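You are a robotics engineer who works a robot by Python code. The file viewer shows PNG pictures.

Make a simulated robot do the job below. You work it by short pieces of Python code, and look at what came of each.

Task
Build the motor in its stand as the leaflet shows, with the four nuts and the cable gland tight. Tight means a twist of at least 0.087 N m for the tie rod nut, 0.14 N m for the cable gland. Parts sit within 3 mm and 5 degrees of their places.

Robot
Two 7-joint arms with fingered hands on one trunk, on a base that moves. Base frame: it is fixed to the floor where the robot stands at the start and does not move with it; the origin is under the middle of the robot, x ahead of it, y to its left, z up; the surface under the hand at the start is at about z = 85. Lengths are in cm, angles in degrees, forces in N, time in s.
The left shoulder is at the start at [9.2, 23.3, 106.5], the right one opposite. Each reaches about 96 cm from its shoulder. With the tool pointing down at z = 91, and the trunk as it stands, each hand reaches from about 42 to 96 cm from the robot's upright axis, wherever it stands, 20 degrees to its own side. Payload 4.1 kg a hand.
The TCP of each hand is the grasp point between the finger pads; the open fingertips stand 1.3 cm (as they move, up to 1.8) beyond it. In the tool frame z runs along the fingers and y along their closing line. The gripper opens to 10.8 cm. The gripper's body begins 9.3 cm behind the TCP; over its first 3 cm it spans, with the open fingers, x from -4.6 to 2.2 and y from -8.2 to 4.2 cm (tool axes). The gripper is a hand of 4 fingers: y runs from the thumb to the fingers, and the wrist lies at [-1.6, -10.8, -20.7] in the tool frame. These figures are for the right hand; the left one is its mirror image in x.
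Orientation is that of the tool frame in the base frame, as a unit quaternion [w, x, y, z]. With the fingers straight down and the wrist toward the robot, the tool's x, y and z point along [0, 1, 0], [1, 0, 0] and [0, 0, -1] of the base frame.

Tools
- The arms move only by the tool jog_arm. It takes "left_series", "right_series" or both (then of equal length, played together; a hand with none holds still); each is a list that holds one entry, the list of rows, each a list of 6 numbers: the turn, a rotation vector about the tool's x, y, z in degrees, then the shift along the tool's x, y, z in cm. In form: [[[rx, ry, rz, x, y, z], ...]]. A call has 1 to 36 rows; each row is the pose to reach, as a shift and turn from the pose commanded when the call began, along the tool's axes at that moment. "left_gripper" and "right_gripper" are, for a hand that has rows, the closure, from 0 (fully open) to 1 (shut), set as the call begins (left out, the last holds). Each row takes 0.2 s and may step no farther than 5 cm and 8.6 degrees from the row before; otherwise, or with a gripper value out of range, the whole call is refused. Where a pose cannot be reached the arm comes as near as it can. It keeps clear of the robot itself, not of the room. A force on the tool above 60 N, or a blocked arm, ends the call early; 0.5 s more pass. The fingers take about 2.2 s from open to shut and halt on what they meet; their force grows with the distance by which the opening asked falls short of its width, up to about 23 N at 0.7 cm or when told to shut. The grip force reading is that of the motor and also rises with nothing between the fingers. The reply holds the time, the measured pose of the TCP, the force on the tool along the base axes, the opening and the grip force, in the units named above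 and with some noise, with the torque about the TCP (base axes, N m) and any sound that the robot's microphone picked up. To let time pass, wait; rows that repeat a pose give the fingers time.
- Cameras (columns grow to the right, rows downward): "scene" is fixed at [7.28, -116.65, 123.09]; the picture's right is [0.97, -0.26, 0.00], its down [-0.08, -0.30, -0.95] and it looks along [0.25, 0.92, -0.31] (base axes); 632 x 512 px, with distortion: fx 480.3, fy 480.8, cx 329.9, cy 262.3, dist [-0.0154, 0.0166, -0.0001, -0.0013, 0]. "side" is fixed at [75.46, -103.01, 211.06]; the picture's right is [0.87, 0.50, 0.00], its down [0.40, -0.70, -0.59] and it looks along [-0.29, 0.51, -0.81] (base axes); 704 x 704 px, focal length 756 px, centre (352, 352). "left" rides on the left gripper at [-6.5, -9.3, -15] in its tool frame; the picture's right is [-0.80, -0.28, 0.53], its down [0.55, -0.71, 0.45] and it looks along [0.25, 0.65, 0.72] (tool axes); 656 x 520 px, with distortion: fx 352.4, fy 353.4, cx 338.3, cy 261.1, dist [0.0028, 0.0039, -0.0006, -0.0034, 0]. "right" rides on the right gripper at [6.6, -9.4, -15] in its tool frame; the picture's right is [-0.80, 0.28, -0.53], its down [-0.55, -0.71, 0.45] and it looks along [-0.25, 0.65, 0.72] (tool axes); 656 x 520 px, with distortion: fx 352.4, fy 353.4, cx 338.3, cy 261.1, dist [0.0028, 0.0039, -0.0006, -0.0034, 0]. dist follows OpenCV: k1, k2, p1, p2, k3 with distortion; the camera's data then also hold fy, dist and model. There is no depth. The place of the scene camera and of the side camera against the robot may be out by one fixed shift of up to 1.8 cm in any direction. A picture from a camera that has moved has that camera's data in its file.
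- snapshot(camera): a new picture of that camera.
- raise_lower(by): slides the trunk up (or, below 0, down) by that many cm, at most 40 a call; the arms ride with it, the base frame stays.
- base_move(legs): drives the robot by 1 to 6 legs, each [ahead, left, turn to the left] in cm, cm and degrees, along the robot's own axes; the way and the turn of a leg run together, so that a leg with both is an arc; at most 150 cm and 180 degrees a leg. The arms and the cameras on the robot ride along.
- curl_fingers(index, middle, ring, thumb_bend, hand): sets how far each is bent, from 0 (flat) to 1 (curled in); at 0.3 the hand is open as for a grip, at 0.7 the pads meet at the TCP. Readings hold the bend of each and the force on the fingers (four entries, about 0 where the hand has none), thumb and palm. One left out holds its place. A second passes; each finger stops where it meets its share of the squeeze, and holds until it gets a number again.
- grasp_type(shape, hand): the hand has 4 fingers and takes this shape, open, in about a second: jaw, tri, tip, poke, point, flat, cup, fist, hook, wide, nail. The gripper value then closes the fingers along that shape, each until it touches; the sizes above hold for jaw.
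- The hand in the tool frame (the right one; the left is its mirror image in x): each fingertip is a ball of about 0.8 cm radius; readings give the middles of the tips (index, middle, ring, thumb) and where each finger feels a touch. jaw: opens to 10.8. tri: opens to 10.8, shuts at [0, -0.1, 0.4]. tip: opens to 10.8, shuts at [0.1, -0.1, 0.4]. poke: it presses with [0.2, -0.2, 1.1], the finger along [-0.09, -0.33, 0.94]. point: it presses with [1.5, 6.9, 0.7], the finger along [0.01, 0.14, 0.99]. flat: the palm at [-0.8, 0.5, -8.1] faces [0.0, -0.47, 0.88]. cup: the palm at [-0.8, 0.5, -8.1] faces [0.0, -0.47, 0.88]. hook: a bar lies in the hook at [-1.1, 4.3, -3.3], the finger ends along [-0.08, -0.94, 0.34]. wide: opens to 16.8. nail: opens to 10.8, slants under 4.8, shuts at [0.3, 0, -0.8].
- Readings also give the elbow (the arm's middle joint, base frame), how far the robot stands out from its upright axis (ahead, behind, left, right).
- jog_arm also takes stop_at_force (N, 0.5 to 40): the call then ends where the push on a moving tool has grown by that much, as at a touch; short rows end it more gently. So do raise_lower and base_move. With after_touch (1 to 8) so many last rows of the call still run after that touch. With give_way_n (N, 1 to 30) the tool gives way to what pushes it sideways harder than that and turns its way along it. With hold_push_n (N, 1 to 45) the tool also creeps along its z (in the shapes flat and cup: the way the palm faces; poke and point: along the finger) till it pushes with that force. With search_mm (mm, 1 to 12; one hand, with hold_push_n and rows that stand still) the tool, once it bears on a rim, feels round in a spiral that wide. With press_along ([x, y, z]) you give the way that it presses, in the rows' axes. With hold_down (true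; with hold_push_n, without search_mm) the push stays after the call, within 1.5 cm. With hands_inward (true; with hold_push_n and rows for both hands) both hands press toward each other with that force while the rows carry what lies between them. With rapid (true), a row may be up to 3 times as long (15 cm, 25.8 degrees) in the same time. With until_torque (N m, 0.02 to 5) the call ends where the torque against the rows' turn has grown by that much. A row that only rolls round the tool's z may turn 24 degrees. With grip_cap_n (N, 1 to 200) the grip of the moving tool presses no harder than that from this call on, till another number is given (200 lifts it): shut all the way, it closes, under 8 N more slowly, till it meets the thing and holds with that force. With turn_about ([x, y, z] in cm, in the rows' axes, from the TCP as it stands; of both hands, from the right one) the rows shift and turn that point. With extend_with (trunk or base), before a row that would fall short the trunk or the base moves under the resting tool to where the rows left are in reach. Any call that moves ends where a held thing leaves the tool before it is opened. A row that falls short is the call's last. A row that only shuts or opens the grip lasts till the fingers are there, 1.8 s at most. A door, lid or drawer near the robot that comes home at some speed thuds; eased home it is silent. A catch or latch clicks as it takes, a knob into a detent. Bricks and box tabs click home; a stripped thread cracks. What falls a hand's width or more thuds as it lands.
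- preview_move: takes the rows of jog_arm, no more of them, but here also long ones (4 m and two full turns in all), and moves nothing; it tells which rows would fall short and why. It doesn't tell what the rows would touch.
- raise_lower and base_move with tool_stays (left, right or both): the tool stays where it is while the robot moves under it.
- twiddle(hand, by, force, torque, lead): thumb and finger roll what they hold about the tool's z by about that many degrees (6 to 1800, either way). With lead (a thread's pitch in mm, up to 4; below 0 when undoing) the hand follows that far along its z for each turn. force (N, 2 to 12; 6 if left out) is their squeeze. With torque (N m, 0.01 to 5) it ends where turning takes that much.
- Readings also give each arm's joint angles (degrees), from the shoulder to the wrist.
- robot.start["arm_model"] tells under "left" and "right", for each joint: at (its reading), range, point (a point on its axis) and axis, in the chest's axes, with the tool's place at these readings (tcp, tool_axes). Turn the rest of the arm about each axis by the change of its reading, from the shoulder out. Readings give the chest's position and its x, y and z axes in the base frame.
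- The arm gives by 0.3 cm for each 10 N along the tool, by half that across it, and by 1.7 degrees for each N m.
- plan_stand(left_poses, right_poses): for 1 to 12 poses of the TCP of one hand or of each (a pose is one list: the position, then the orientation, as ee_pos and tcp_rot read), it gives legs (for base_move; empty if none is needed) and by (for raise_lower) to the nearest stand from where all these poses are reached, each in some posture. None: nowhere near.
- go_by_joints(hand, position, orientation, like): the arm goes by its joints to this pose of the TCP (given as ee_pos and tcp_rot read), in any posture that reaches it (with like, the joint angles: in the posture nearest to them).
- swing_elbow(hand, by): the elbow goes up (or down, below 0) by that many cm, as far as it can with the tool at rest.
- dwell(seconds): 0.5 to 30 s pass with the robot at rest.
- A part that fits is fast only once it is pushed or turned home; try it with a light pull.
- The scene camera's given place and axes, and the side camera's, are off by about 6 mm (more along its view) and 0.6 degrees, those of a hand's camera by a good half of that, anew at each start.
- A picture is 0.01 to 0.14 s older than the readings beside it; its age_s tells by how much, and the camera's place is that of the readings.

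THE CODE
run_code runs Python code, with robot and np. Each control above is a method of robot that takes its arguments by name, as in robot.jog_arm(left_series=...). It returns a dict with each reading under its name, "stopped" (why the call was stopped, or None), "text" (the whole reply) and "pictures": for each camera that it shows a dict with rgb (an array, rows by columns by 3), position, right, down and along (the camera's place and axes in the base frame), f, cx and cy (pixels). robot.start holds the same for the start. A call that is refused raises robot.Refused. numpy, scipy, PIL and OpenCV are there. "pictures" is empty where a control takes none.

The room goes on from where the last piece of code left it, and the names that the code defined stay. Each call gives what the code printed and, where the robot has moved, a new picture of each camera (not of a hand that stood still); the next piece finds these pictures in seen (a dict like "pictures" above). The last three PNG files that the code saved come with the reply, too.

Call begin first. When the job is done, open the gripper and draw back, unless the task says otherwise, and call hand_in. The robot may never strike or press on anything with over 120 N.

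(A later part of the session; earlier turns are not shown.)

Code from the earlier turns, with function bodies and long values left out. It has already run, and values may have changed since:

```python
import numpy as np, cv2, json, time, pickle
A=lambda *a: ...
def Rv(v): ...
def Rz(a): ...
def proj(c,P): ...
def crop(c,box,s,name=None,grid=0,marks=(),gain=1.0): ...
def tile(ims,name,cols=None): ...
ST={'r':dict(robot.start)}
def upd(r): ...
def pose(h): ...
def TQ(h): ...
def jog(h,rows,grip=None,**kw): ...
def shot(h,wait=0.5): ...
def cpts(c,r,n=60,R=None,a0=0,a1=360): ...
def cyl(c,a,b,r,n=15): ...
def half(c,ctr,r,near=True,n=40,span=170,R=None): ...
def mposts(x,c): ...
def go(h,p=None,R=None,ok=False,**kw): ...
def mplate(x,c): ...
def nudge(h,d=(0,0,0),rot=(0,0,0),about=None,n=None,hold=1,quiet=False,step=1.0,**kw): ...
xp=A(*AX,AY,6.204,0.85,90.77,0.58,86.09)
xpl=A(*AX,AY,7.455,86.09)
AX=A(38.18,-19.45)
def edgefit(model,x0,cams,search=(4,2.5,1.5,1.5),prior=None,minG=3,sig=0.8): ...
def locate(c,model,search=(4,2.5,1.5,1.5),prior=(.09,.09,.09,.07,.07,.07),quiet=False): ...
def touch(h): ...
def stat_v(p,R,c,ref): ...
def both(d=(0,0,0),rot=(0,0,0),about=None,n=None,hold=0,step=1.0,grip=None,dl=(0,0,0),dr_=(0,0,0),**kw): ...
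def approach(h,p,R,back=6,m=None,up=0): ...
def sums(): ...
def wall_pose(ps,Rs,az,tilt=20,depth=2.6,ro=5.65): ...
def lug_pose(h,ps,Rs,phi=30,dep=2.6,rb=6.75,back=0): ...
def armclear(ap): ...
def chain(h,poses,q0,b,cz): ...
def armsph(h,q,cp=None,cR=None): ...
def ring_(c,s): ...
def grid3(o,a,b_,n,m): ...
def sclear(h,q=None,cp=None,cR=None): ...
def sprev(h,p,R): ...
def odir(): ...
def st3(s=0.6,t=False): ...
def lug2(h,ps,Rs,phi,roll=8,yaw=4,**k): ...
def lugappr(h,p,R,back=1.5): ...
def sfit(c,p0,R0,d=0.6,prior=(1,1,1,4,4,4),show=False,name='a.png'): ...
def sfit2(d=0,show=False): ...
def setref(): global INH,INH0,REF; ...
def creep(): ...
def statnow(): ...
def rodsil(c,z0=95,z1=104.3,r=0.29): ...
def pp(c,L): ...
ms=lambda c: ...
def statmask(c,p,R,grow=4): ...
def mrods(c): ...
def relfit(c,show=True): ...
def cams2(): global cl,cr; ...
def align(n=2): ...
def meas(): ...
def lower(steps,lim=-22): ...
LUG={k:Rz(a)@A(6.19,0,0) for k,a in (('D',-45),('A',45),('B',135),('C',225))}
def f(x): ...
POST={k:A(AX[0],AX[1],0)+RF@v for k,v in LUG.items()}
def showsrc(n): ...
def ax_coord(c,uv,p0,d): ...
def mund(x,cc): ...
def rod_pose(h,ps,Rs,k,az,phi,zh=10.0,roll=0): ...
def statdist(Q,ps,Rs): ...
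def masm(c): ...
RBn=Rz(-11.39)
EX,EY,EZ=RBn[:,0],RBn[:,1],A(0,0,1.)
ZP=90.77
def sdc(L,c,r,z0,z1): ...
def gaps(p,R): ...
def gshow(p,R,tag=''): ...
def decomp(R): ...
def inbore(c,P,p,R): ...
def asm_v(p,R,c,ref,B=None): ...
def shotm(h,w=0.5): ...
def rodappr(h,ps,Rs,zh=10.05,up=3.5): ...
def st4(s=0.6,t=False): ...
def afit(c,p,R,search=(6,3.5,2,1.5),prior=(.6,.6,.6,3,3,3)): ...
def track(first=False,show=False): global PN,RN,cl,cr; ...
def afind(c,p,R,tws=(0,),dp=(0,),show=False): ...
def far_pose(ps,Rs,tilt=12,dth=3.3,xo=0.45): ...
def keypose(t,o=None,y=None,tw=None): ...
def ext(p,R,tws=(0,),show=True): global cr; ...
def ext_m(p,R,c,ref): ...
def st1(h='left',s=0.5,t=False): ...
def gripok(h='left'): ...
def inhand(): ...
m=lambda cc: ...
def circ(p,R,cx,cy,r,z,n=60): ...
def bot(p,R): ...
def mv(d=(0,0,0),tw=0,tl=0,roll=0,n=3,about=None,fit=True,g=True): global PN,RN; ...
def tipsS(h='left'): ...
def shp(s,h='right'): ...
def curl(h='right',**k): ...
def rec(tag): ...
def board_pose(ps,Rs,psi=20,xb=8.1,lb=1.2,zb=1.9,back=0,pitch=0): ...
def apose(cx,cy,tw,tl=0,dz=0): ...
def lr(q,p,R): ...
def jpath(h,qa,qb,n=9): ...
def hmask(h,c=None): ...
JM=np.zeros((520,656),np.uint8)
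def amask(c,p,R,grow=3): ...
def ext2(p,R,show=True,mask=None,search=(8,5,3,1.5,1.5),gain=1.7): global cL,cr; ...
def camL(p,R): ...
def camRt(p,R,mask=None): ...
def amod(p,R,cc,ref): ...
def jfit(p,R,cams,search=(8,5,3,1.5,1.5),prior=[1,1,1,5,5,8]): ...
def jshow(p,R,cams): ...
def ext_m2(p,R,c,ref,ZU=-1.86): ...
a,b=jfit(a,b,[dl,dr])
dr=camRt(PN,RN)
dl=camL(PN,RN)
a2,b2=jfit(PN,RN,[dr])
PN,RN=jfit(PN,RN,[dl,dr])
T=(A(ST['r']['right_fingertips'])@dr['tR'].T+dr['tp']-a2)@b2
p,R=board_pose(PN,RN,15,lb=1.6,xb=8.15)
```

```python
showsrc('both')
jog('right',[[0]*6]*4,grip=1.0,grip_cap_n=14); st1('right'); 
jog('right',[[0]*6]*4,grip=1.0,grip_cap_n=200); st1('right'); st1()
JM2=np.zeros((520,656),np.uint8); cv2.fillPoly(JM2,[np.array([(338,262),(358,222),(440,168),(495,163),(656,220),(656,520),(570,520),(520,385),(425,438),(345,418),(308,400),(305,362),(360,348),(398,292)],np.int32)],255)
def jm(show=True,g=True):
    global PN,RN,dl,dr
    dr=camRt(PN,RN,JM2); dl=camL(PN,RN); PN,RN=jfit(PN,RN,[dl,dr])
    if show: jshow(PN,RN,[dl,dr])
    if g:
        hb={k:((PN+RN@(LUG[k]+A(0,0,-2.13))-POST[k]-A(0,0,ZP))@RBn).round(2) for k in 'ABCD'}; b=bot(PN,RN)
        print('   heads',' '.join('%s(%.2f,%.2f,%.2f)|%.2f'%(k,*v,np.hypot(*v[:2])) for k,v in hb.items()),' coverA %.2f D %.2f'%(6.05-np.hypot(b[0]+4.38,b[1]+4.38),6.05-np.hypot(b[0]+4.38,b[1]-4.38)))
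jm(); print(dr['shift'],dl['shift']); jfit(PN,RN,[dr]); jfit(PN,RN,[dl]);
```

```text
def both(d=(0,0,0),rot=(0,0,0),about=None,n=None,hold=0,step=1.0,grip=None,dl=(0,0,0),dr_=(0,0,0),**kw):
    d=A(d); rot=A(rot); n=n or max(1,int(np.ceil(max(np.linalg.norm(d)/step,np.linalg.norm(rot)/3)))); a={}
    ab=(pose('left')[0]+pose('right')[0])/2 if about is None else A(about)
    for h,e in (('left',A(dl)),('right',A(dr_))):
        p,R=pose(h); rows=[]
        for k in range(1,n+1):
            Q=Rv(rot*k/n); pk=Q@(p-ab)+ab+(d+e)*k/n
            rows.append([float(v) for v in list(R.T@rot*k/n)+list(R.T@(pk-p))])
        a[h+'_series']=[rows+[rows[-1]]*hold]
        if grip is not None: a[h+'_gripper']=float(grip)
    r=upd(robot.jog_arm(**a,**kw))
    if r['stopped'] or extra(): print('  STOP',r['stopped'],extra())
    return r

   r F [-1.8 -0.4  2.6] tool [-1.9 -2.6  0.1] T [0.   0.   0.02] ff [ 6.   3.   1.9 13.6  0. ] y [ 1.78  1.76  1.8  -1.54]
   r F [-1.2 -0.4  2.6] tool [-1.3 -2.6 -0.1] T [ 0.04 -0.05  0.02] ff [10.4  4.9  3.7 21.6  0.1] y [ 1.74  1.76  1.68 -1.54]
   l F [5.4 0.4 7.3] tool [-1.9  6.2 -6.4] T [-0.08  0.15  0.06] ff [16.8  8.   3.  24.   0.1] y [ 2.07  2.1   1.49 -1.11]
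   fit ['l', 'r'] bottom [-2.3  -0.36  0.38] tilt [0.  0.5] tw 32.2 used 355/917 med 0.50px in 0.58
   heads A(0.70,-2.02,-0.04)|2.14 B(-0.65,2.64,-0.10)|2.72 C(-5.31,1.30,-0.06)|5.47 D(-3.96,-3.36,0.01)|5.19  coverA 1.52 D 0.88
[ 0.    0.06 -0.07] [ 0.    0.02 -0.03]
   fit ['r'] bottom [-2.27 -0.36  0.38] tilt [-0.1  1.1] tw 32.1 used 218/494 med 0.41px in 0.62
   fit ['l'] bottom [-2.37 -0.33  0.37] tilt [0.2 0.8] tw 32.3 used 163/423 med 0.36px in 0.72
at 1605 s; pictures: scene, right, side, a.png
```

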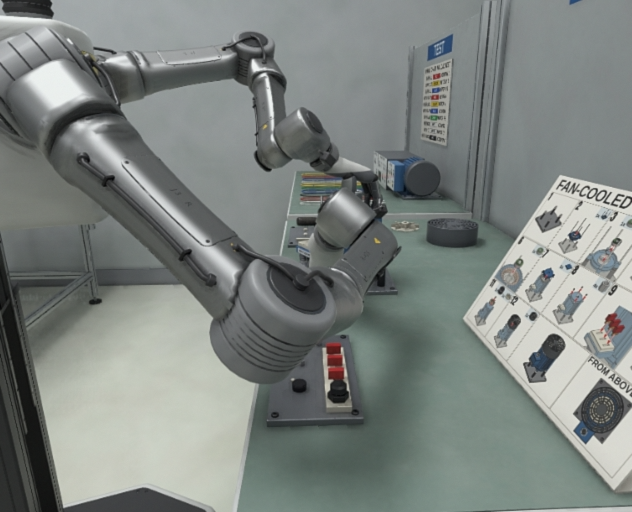

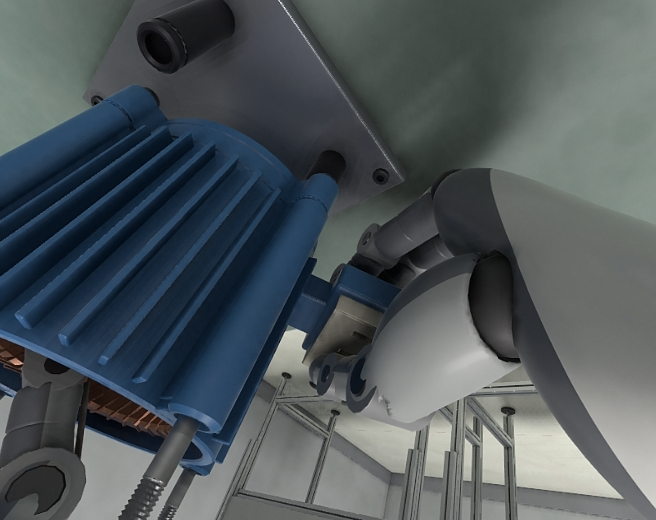

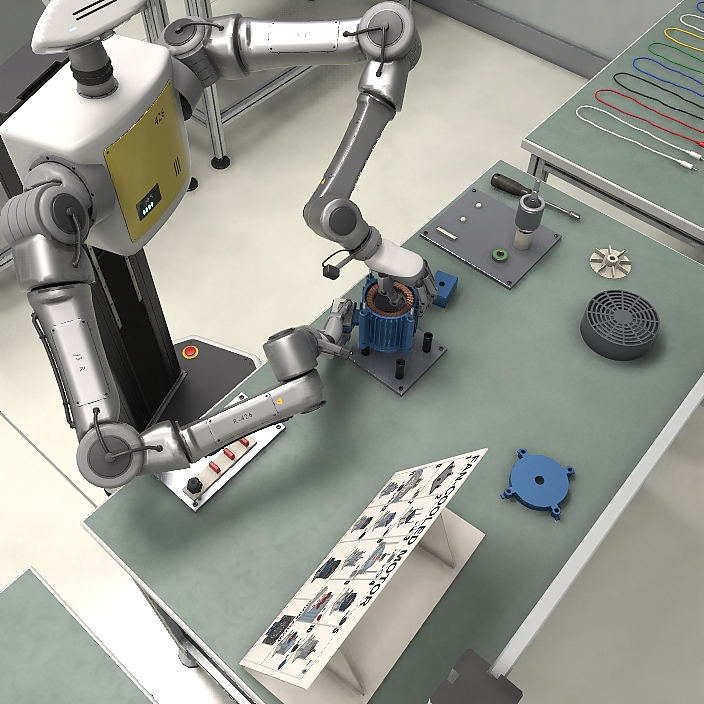

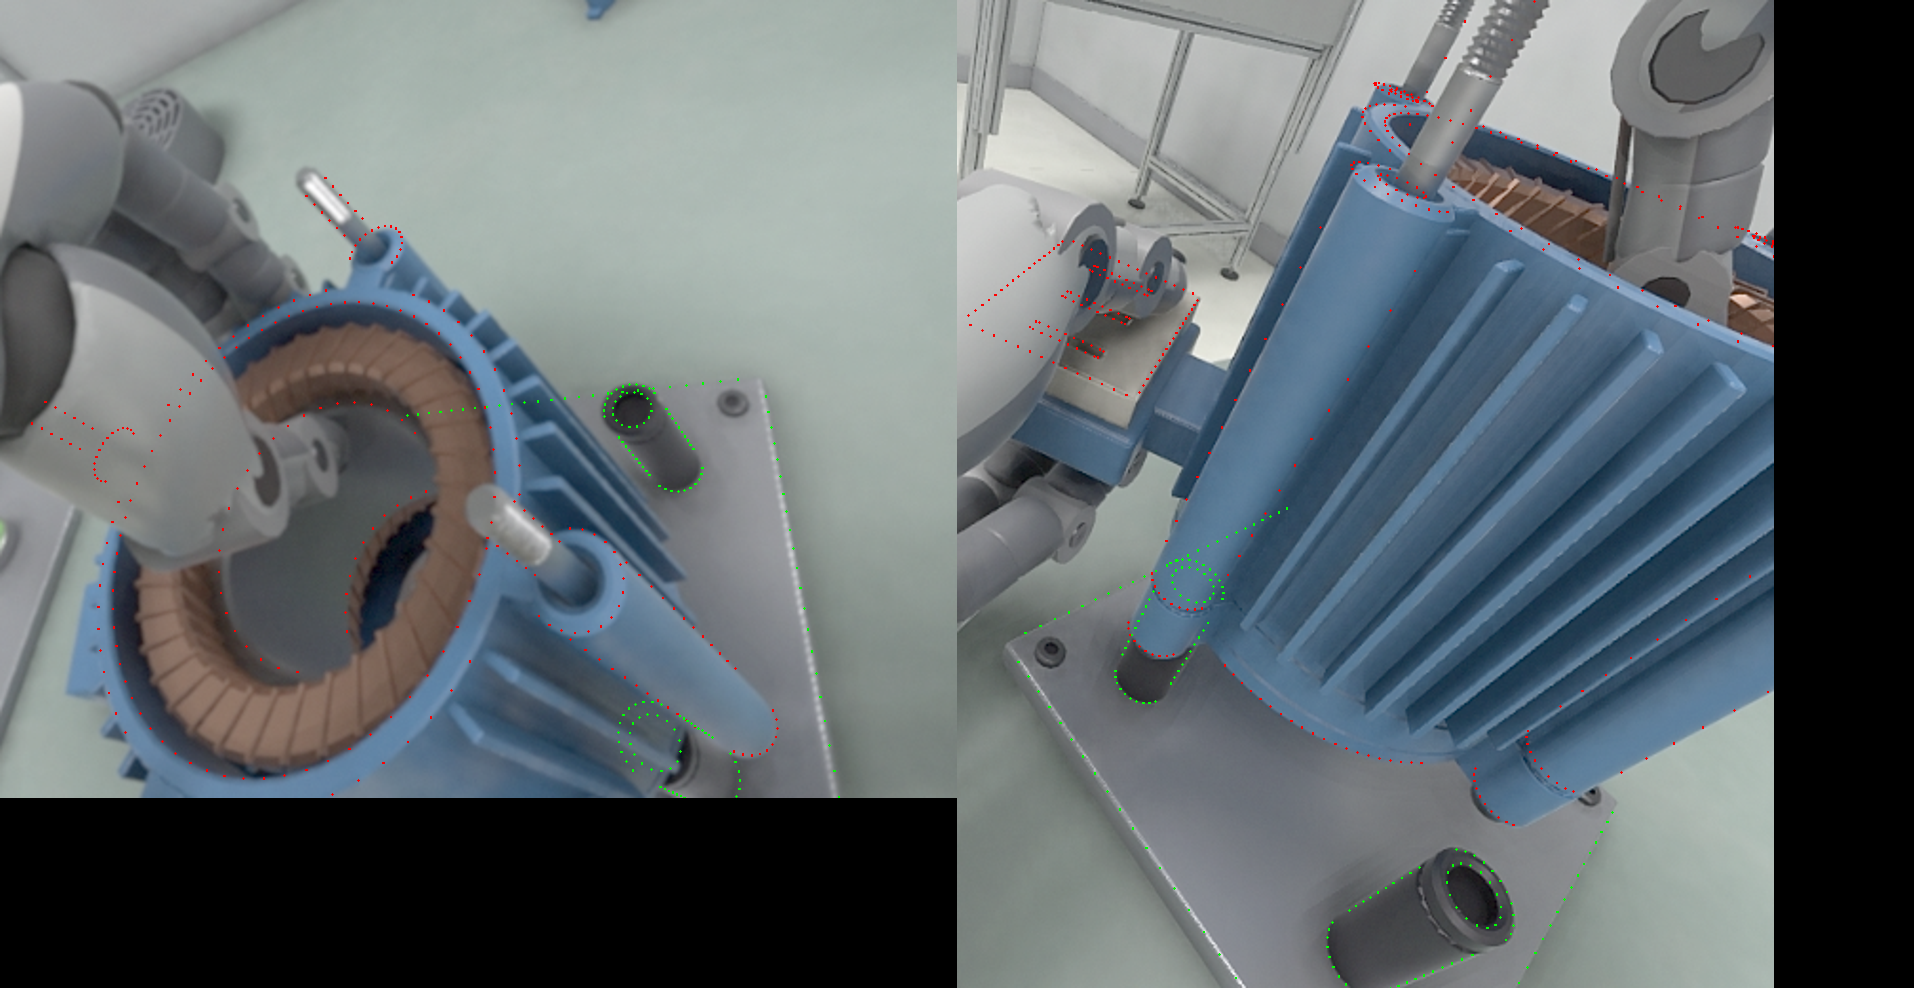

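```python
def st2(s=0.5):
    r=upd(robot.dwell(seconds=s)); o={}
    for h in ('left','right'):
        f_=A(r[h+'_mean force']); T=A(r[h+'_fingertips']); o[h]=f_@RBn
        print('  ',h[0],'F',(f_@RBn).round(1),'T',(TQ(h)@RBn).round(2),'ff',A(r[h+'_finger forces'])[[0,1,2,4]],'y',T[:,1])
    ST['F2']=o; return o
def tips2():
    for h,c in (('left',dl),('right',dr)):
        S=(A(ST['r'][h+'_fingertips'])@c['tR'].T+c['tp']-PN)@RN
        print('   tips',h[0],('depth %s tang %s'%((8.73-S[:,2]).round(2),S[:,1].round(2))) if h=='left' else 'x %s y %s'%(S[:,0].round(2),S[:,1].round(2)))
def bm(d=(0,0,0),tw=0,tl=0,roll=0,about=None,l=(0,0,0),r=(0,0,0),n=4,fit=True,show=True):
    global PN,RN
    b=PN-RN[:,2]*1.7 if about is None else about
    rot=EZ*tw+EY*tl+EX*roll; dd=RBn@A(d)
    both(dd,rot,about=b,n=n,hold=2,dl=RBn@A(l),dr_=RBn@A(r))
    Q=Rv(rot); PN=Q@(PN-b)+b+dd; RN=Q@RN
    assert not ST['r']['stopped'], ST['r']['stopped']
    st2(); assert gripok('left') and gripok('right')
    if fit: jm(show); tips2()
bm(l=(0.05,0,0.25),r=(0,0,0.1),show=False)
bm(d=(0.2,0.03,0),tw=-5)
```

```text
l F [4.7 0.2 3.1] T [-0.09  0.07  0.05] ff [16.9  8.   3.  24.3] y [ 2.07  2.1   1.49 -1.11]
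   r F [-2.3 -1.4  0.7] T [ 0.03 -0.08 -0.03] ff [10.8  5.7  3.9 21. ] y [ 1.67  1.76  1.68 -1.54]
   fit ['l', 'r'] bottom [-2.3  -0.35  0.38] tilt [0.1 0.3] tw 32.2 used 352/920 med 0.59px in 0.51
   heads A(0.71,-2.01,-0.05)|2.13 B(-0.64,2.65,-0.09)|2.73 C(-5.30,1.31,-0.04)|5.46 D(-3.96,-3.35,-0.01)|5.19  coverA 1.51 D 0.88
   tips l depth [2.38 2.2  1.88 2.43] tang [ 1.03 -0.8  -2.6   0.01]
   tips r x [ 7.17  8.87 10.66  7.98] y [-1.27 -1.73 -1.85 -1.46]
   l F [4.2 0.9 2.6] T [-0.11  0.2   0.17] ff [17.1  7.6  4.1 25.5] y [ 2.07  2.11  1.49 -1.11]
   r F [-3.5 -5.   0.3] T [-0.02  0.03  0.05] ff [11.7  5.6  4.1 21.5] y [ 1.69  1.76  1.68 -1.54]
   fit ['l', 'r'] bottom [-2.18 -0.35  0.36] tilt [0. 1.] tw 28.4 used 350/917 med 0.59px in 0.51
   heads A(0.42,-1.91,-0.04)|1.96 B(-0.64,2.25,-0.17)|2.34 C(-4.80,1.20,-0.09)|4.95 D(-3.74,-2.96,0.04)|4.77  coverA 1.46 D 0.83
   tips l depth [2.32 2.1  1.8  2.39] tang [ 1.05 -0.9  -2.59 -0.01]
   tips r x [ 7.05  8.86 10.64  8.01] y [-1.18 -1.74 -1.89 -1.46]
at 1609 s; pictures: scene, right, left, side, a.png
```

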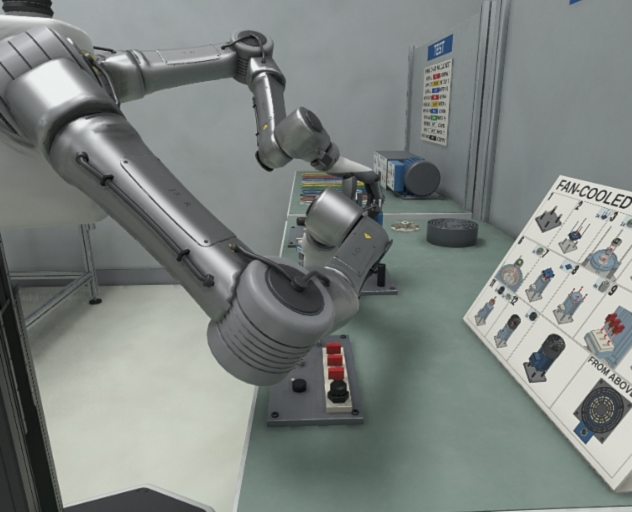

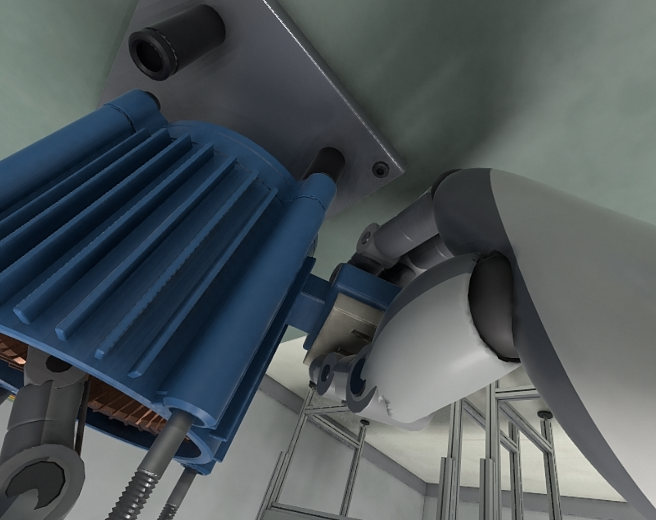

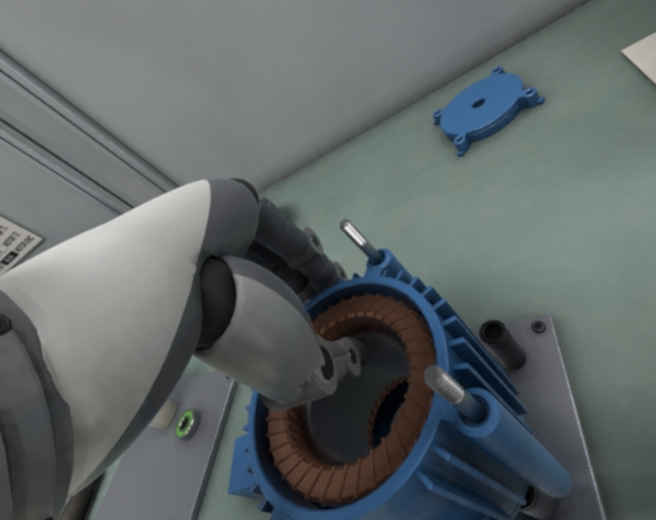

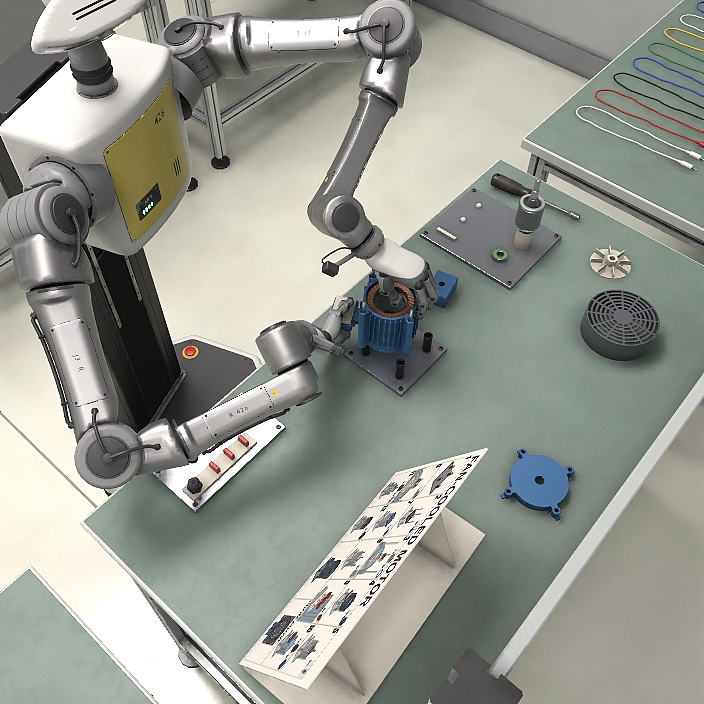

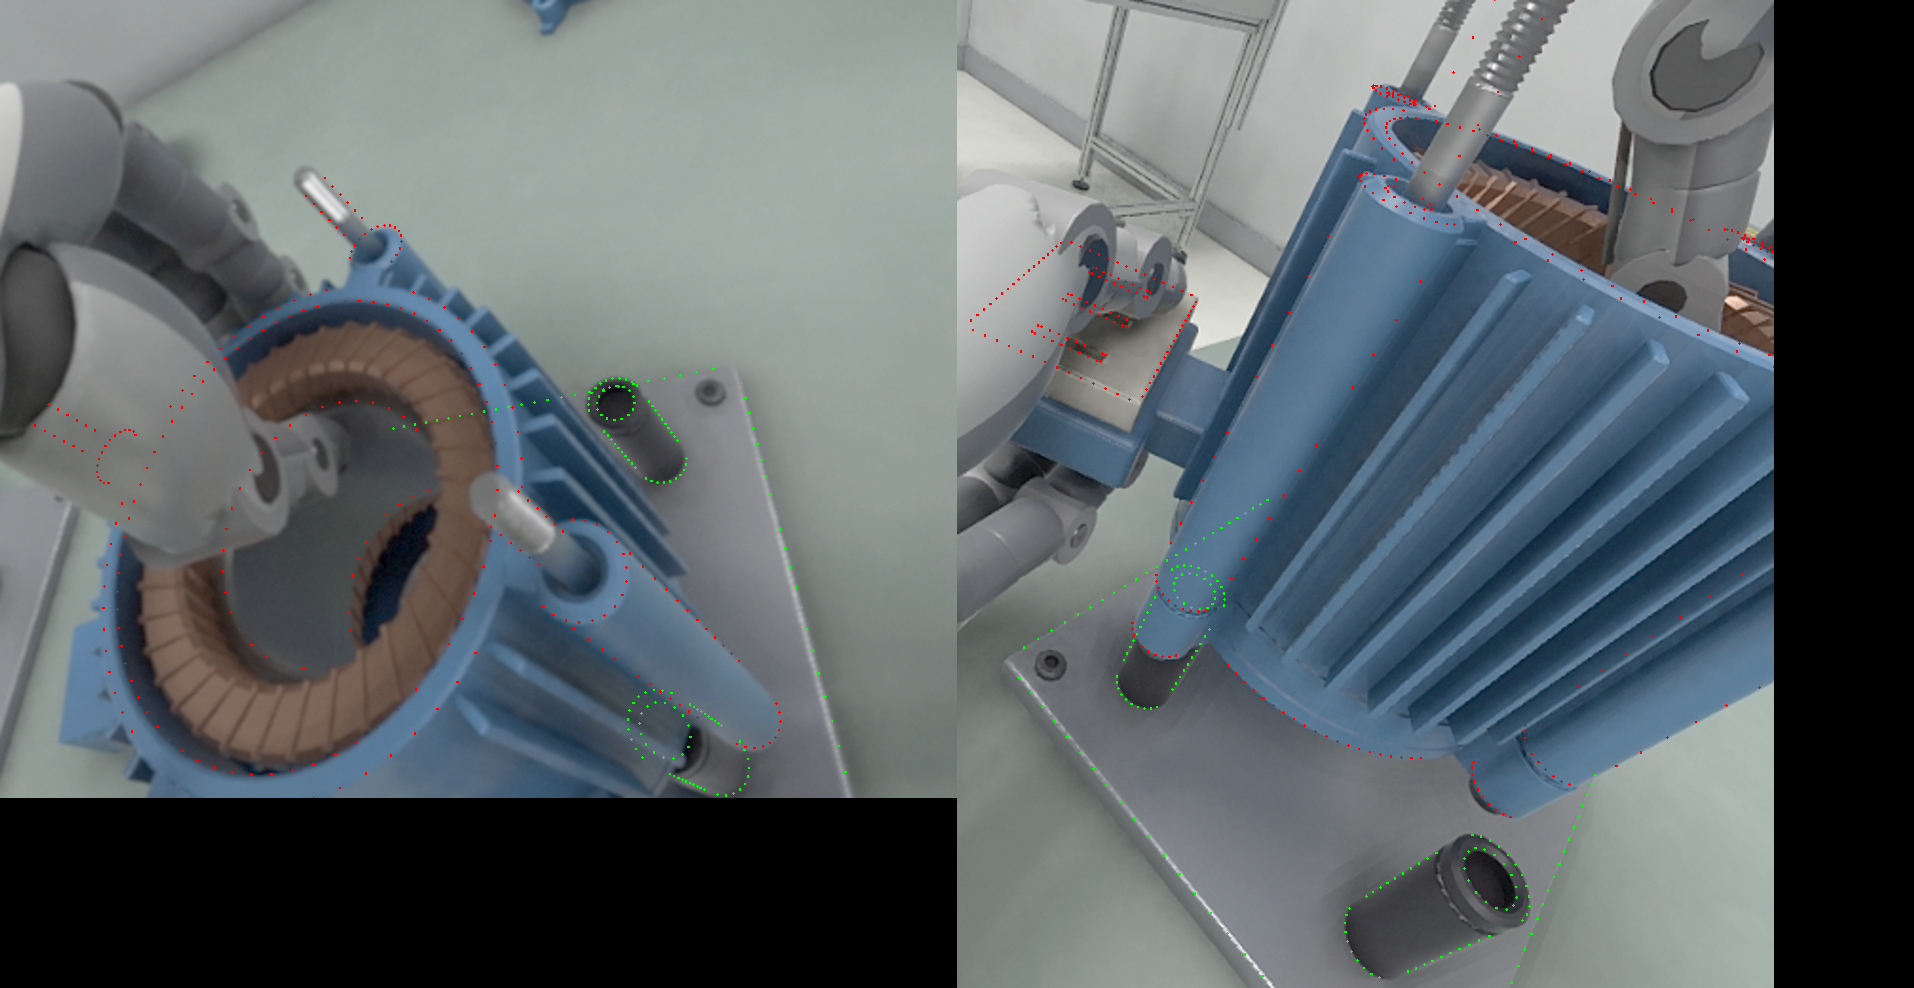

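```python
QP=A(*AX,ZP+0.2)+RBn@A(-4.2,0,0)
bm(tl=-2.2,about=QP,show=False)
bm(d=(0.2,0.0,0),tw=-5)
```

```text
l F [5.2 0.2 0.1] T [-0.09  0.2   0.16] ff [17.   7.2  4.  24.7] y [ 2.07  1.97  1.57 -1.11]
   r F [-4.4 -3.9  2.2] T [-0.03  0.03  0.  ] ff [11.6  5.1  3.2 22.2] y [ 1.69  1.81  1.68 -1.54]
   fit ['l', 'r'] bottom [-2.18 -0.34  0.41] tilt [ 0.2 -0.6] tw 27.9 used 381/917 med 0.48px in 0.58
   heads A(0.38,-1.88,-0.06)|1.92 B(-0.64,2.22,0.03)|2.31 C(-4.73,1.20,0.01)|4.88 D(-3.72,-2.89,-0.08)|4.71  coverA 1.45 D 0.85
   tips l depth [2.38 2.31 1.83 2.49] tang [ 1.02 -0.94 -2.52 -0.03]
   tips r x [ 7.04  8.83 10.64  8.03] y [-1.17 -1.66 -1.84 -1.43]
   l F [-1.7 -2.7  3.8] T [-0.06  0.11 -0.05] ff [12.9  6.5  1.9 25. ] y [ 1.65  1.72  1.33 -1.49]
   r F [3.3 0.9 3. ] T [-0.01  0.01  0.02] ff [12.5  5.2  1.  20.6] y [ 1.46  1.65  1.45 -1.26]
   fit ['l', 'r'] bottom [-2.28 -0.21  0.41] tilt [0.1 0.8] tw 23.6 used 254/894 med 0.69px in 0.46
   heads A(-0.17,-1.59,-0.00)|1.60 B(-0.90,1.91,-0.11)|2.11 C(-4.41,1.18,-0.04)|4.57 D(-3.67,-2.33,0.06)|4.35  coverA 1.38 D 1.00
   tips l depth [1.95 2.   1.5  2.34] tang [ 1.13 -0.62 -2.49  0.04]
   tips r x [ 6.67  8.43 10.29  7.51] y [-1.19 -1.85 -1.86 -1.26]
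at 1614 s; pictures: scene, right, left, side, a.png
```

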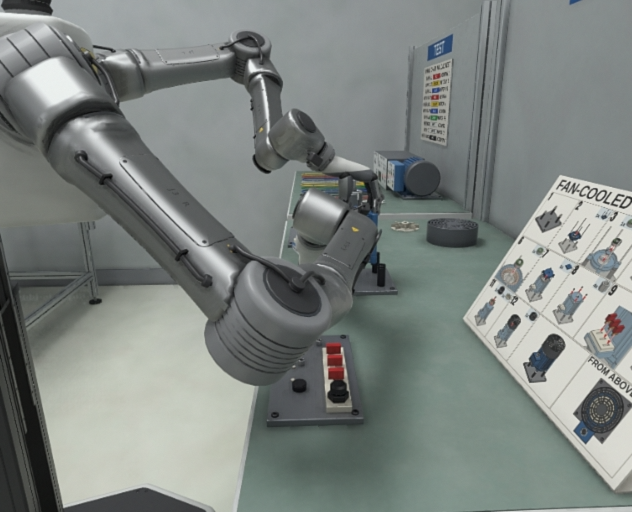

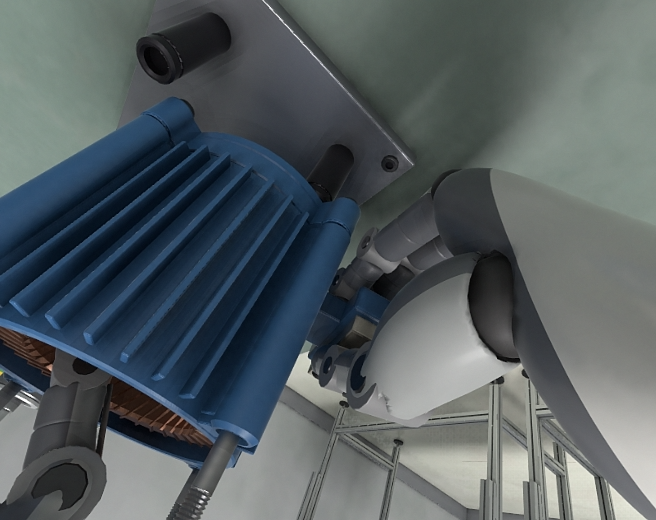

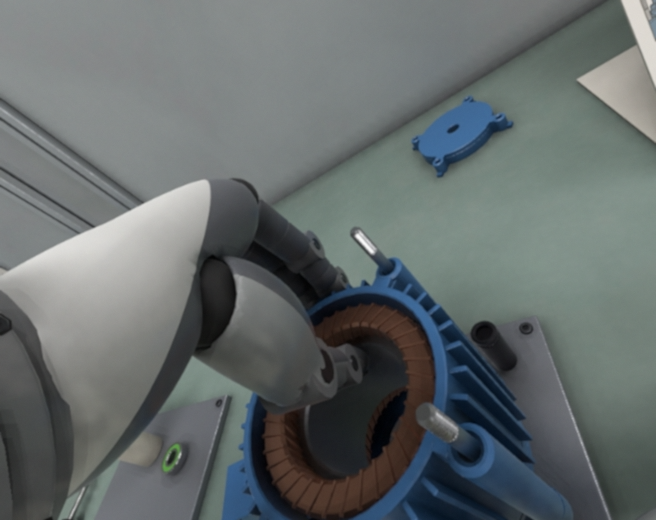

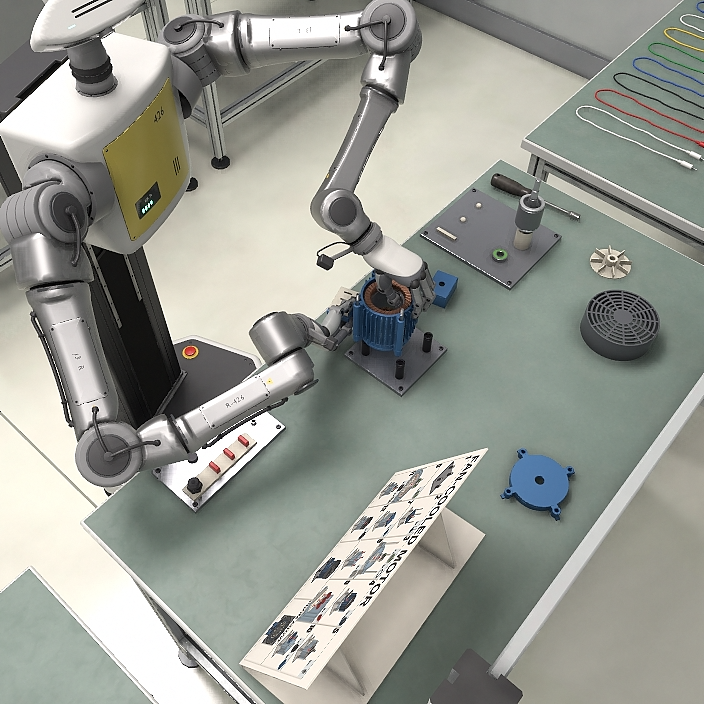

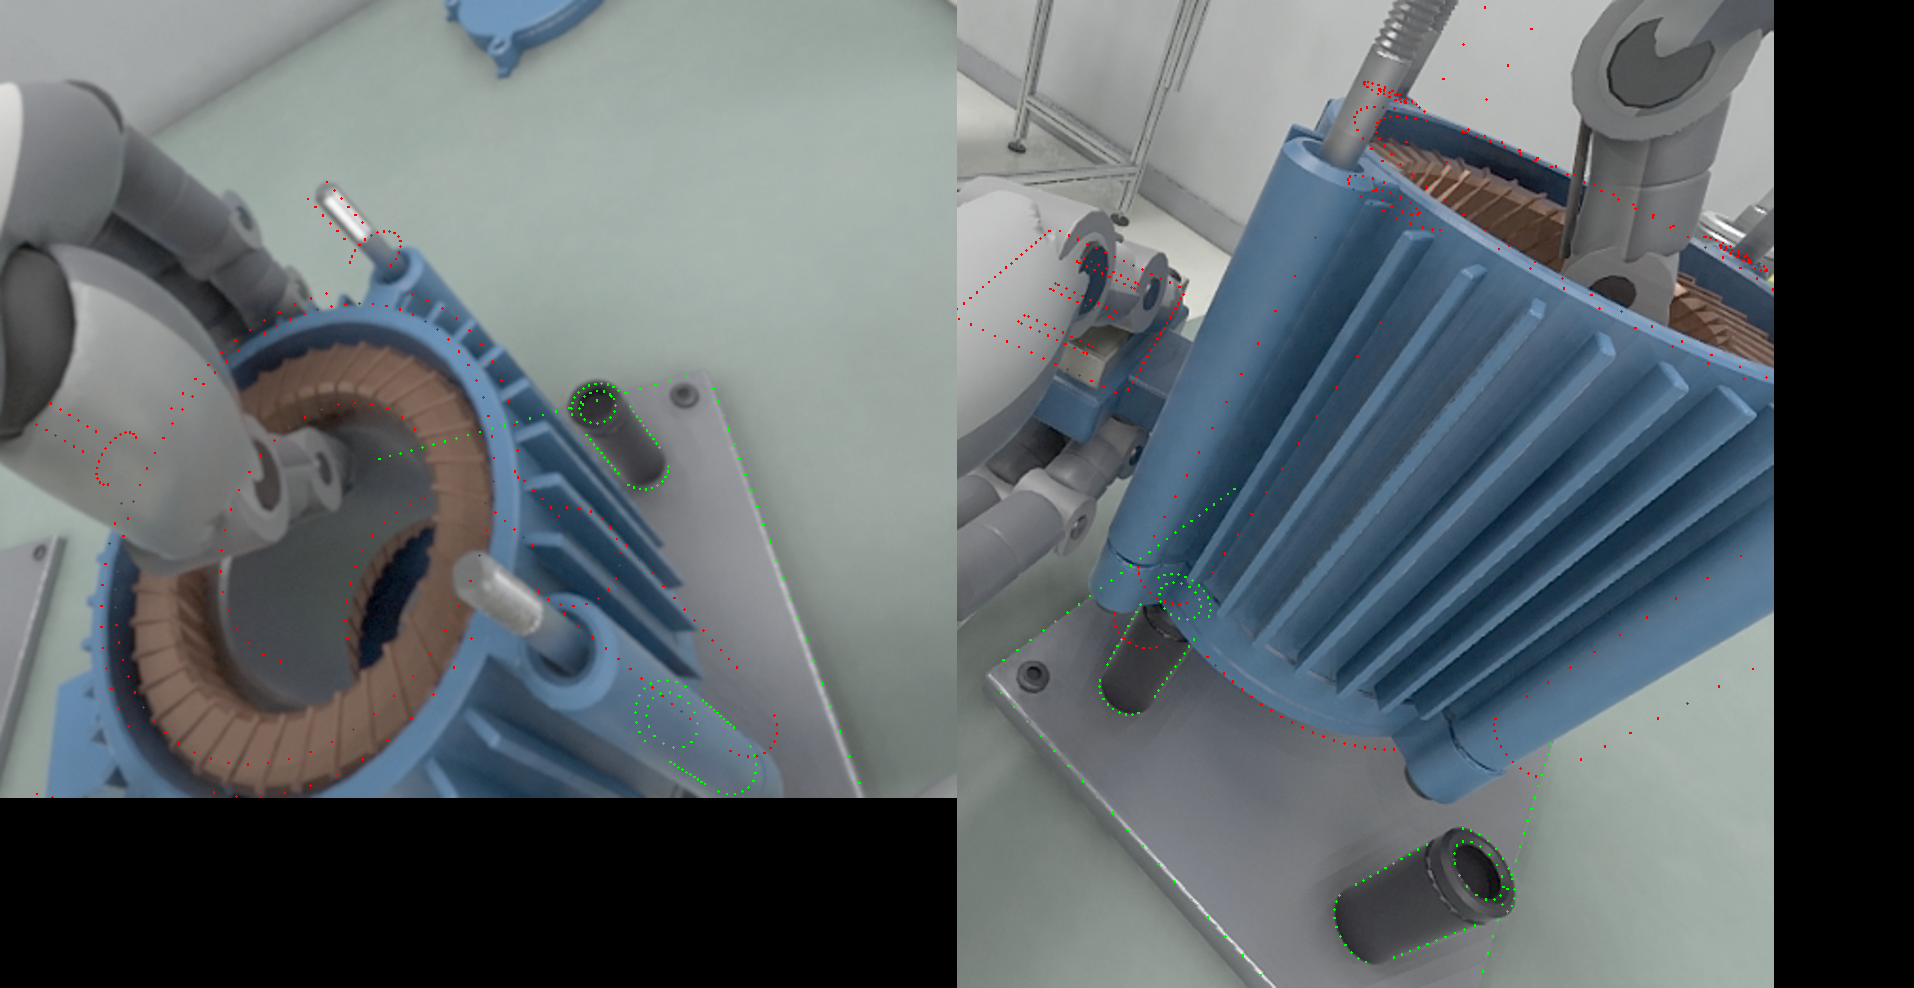

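```python
st2(); touch('right'); touch('left')
def jfind(p,R,cams,tws=(-12,-9,-6,-3,0),ds=((0,0),(-.5,0),(-.5,.5),(0,.5),(-1,.5))):
    best=[]
    for tw in tws:
        for d in ds:
            p0=p+RBn@A(*d,0); R0=Rz(tw)@R
            x,inf=edgefit(lambda x,cc:amod(p0+x[:3],Rv(x[3:6])@R0,cc,(p0,R0)),np.zeros(6),cams,search=(10,6,3,1.5),prior=[1,1,.3,3,3,8])
            n=int(inf.split()[1].split('/')[0])*float(inf.split()[-1]); best.append((n,p0+x[:3],Rv(x[3:6])@R0))
    best.sort(key=lambda a:-a[0]); print([(round(b[0]),bot(b[1],b[2]).round(2).tolist(),round(decomp(b[2])[1],1)) for b in best[:4]])
    return best[0][1:]
PN,RN=jfind(PN,RN,[dl,dr]); jm(); tips2()
```

```text
l F [-2.  -2.3  4.9] T [-0.06  0.1   0.14] ff [14.   6.8  1.8 26.4] y [ 1.63  1.72  1.33 -1.49]
   r F [3.7 0.6 3.5] T [-0.03 -0.03  0.02] ff [13.8  5.8  1.1 21.3] y [ 1.45  1.6   1.49 -1.26]
  touch [' [[0.84, 1.31, 0.29], [-0.61, 1.32, 1.01], [-2.73, 1.22, -0.11], [-0.03, -1.0, 0.21]]'] tips [[0.76, 1.45, 0.41], [0.14, -1.26, 0.18]]
  touch [' [[-1.0, 1.41, 0.53], [0.91, 1.48, 0.37], [2.72, 1.04, -0.06], [-0.01, -1.32, 0.29]]'] tips [[-1.03, 1.63, 0.44], [-0.07, -1.49, 0.15]]
[(198, [-2.81, -0.29, 0.39], np.float64(16.8)), (189, [-2.81, -0.29, 0.38], np.float64(16.8)), (174, [-2.85, -0.28, 0.39], np.float64(17.0)), (164, [-2.79, -0.25, 0.39], np.float64(14.6))]
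   fit ['l', 'r'] bottom [-2.96 -0.26  0.39] tilt [-0.4  0.7] tw 16.8 used 342/917 med 0.50px in 0.58
   heads A(-1.51,-1.34,0.04)|2.02 B(-1.89,1.18,-0.09)|2.23 C(-4.41,0.81,-0.11)|4.48 D(-4.04,-1.72,0.01)|4.39  coverA 1.69 D 1.19
   tips l depth [2.02 2.08 1.55 2.41] tang [ 0.87 -1.07 -2.96 -0.09]
   tips r x [6.19 7.79 9.63 6.96] y [-0.31 -0.64 -0.45 -0.2 ]
at 1614 s; pictures: scene, side, a.png
```

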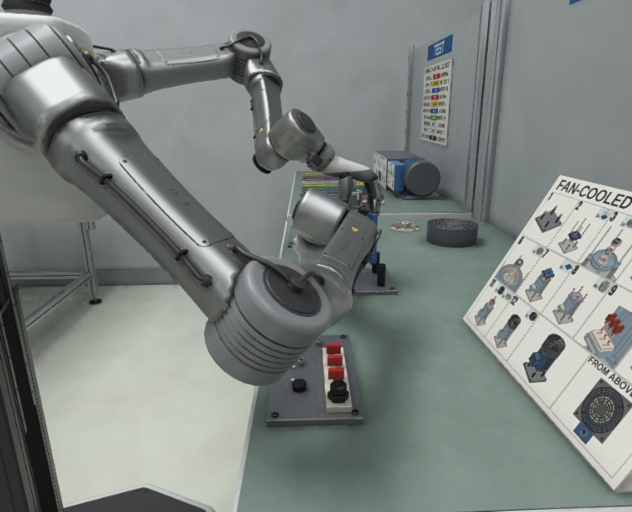

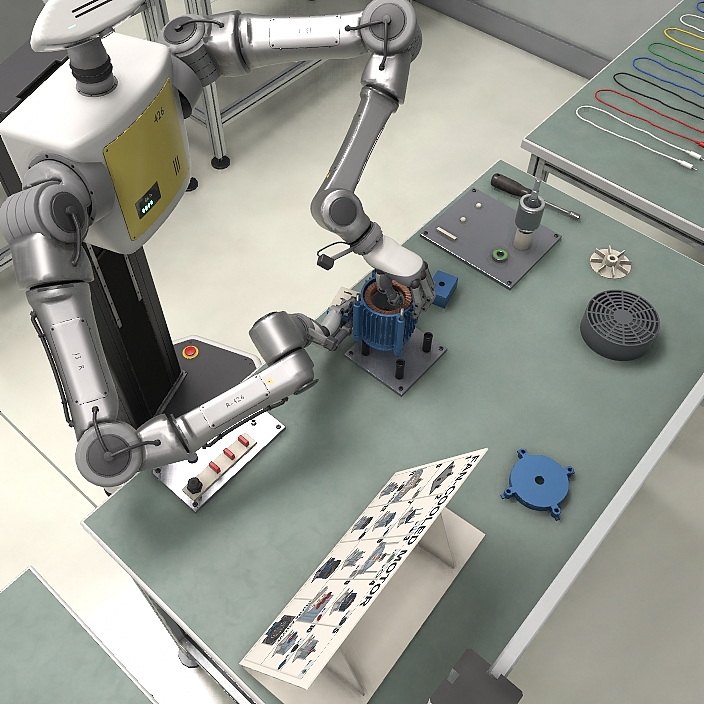

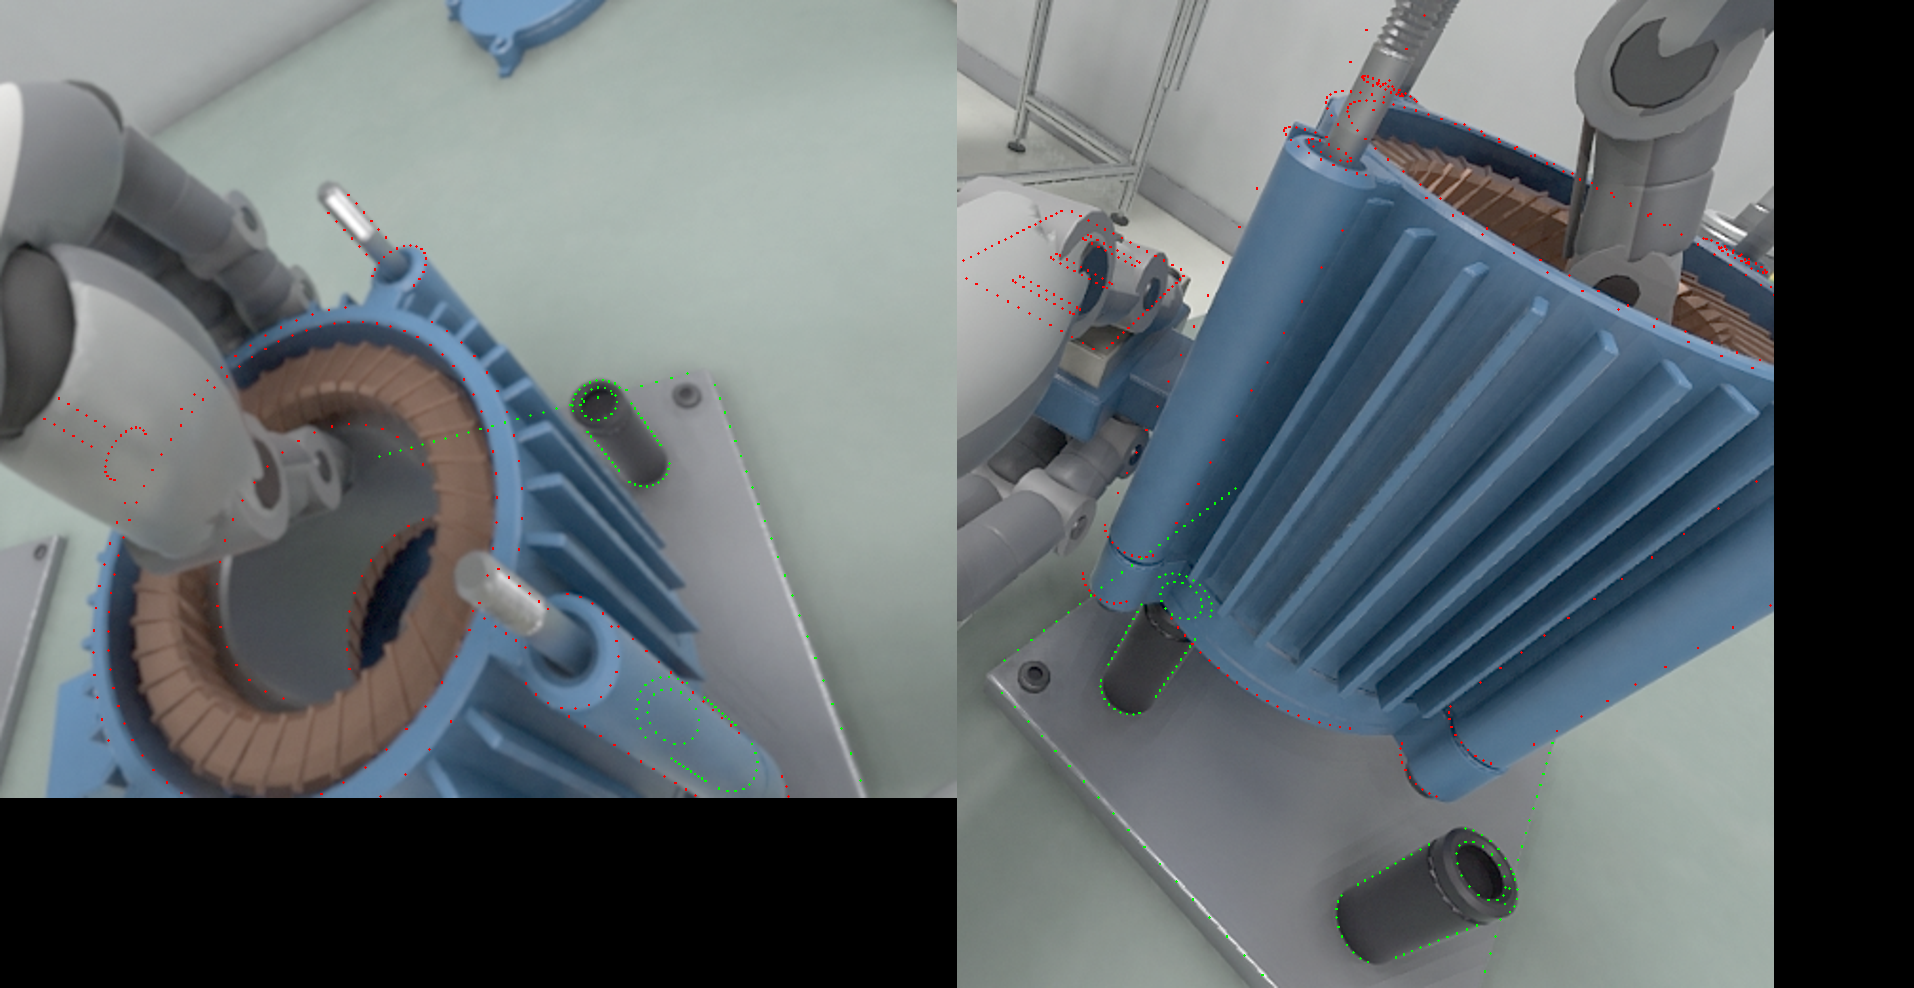

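```python
jog('right',[[0]*6]*4,grip=0.55); st2(); assert gripok('left')
p,R=pose('right'); nudge('right',-R[:,2]*2.5-R[:,0]*1.5,n=3,quiet=True,stop_at_force=3); st2()
JM2b=JM2; JM2=JM; jm(); JM2=JM2b; tips2()
```

```text
l F [ 0.7 -2.3  3.4] T [-0.06  0.17 -0.02] ff [15.4  7.6  2.4 25.6] y [ 1.57  1.72  1.33 -1.49]
   r F [-0.1 -0.1 -0.2] T [-0.01  0.03  0.01] ff [0.  0.  0.1 0. ] y [ 3.16  3.14  3.32 -3.24]
   l F [ 0.7 -2.1  3. ] T [-0.06  0.14  0.  ] ff [15.5  7.6  2.4 25.8] y [ 1.57  1.72  1.33 -1.49]
   r F [-0.1 -0.1 -0.2] T [-0.02 -0.04 -0.01] ff [0. 0. 0. 0.] y [ 3.16  3.14  3.32 -3.24]
   fit ['l', 'r'] bottom [-2.85 -0.24  0.35] tilt [-0.3  1.1] tw 16.9 used 427/917 med 0.45px in 0.61
   heads A(-1.39,-1.33,-0.00)|1.92 B(-1.77,1.22,-0.18)|2.15 C(-4.32,0.84,-0.17)|4.40 D(-3.94,-1.71,0.01)|4.30  coverA 1.64 D 1.18
   tips l depth [2.17 2.15 1.63 2.49] tang [ 0.74 -1.05 -2.95 -0.09]
   tips r x [ 8.2   9.95 12.01  9.77] y [1.93 1.72 1.88 1.9 ]
at 1620 s; pictures: scene, right, side, a.png
```

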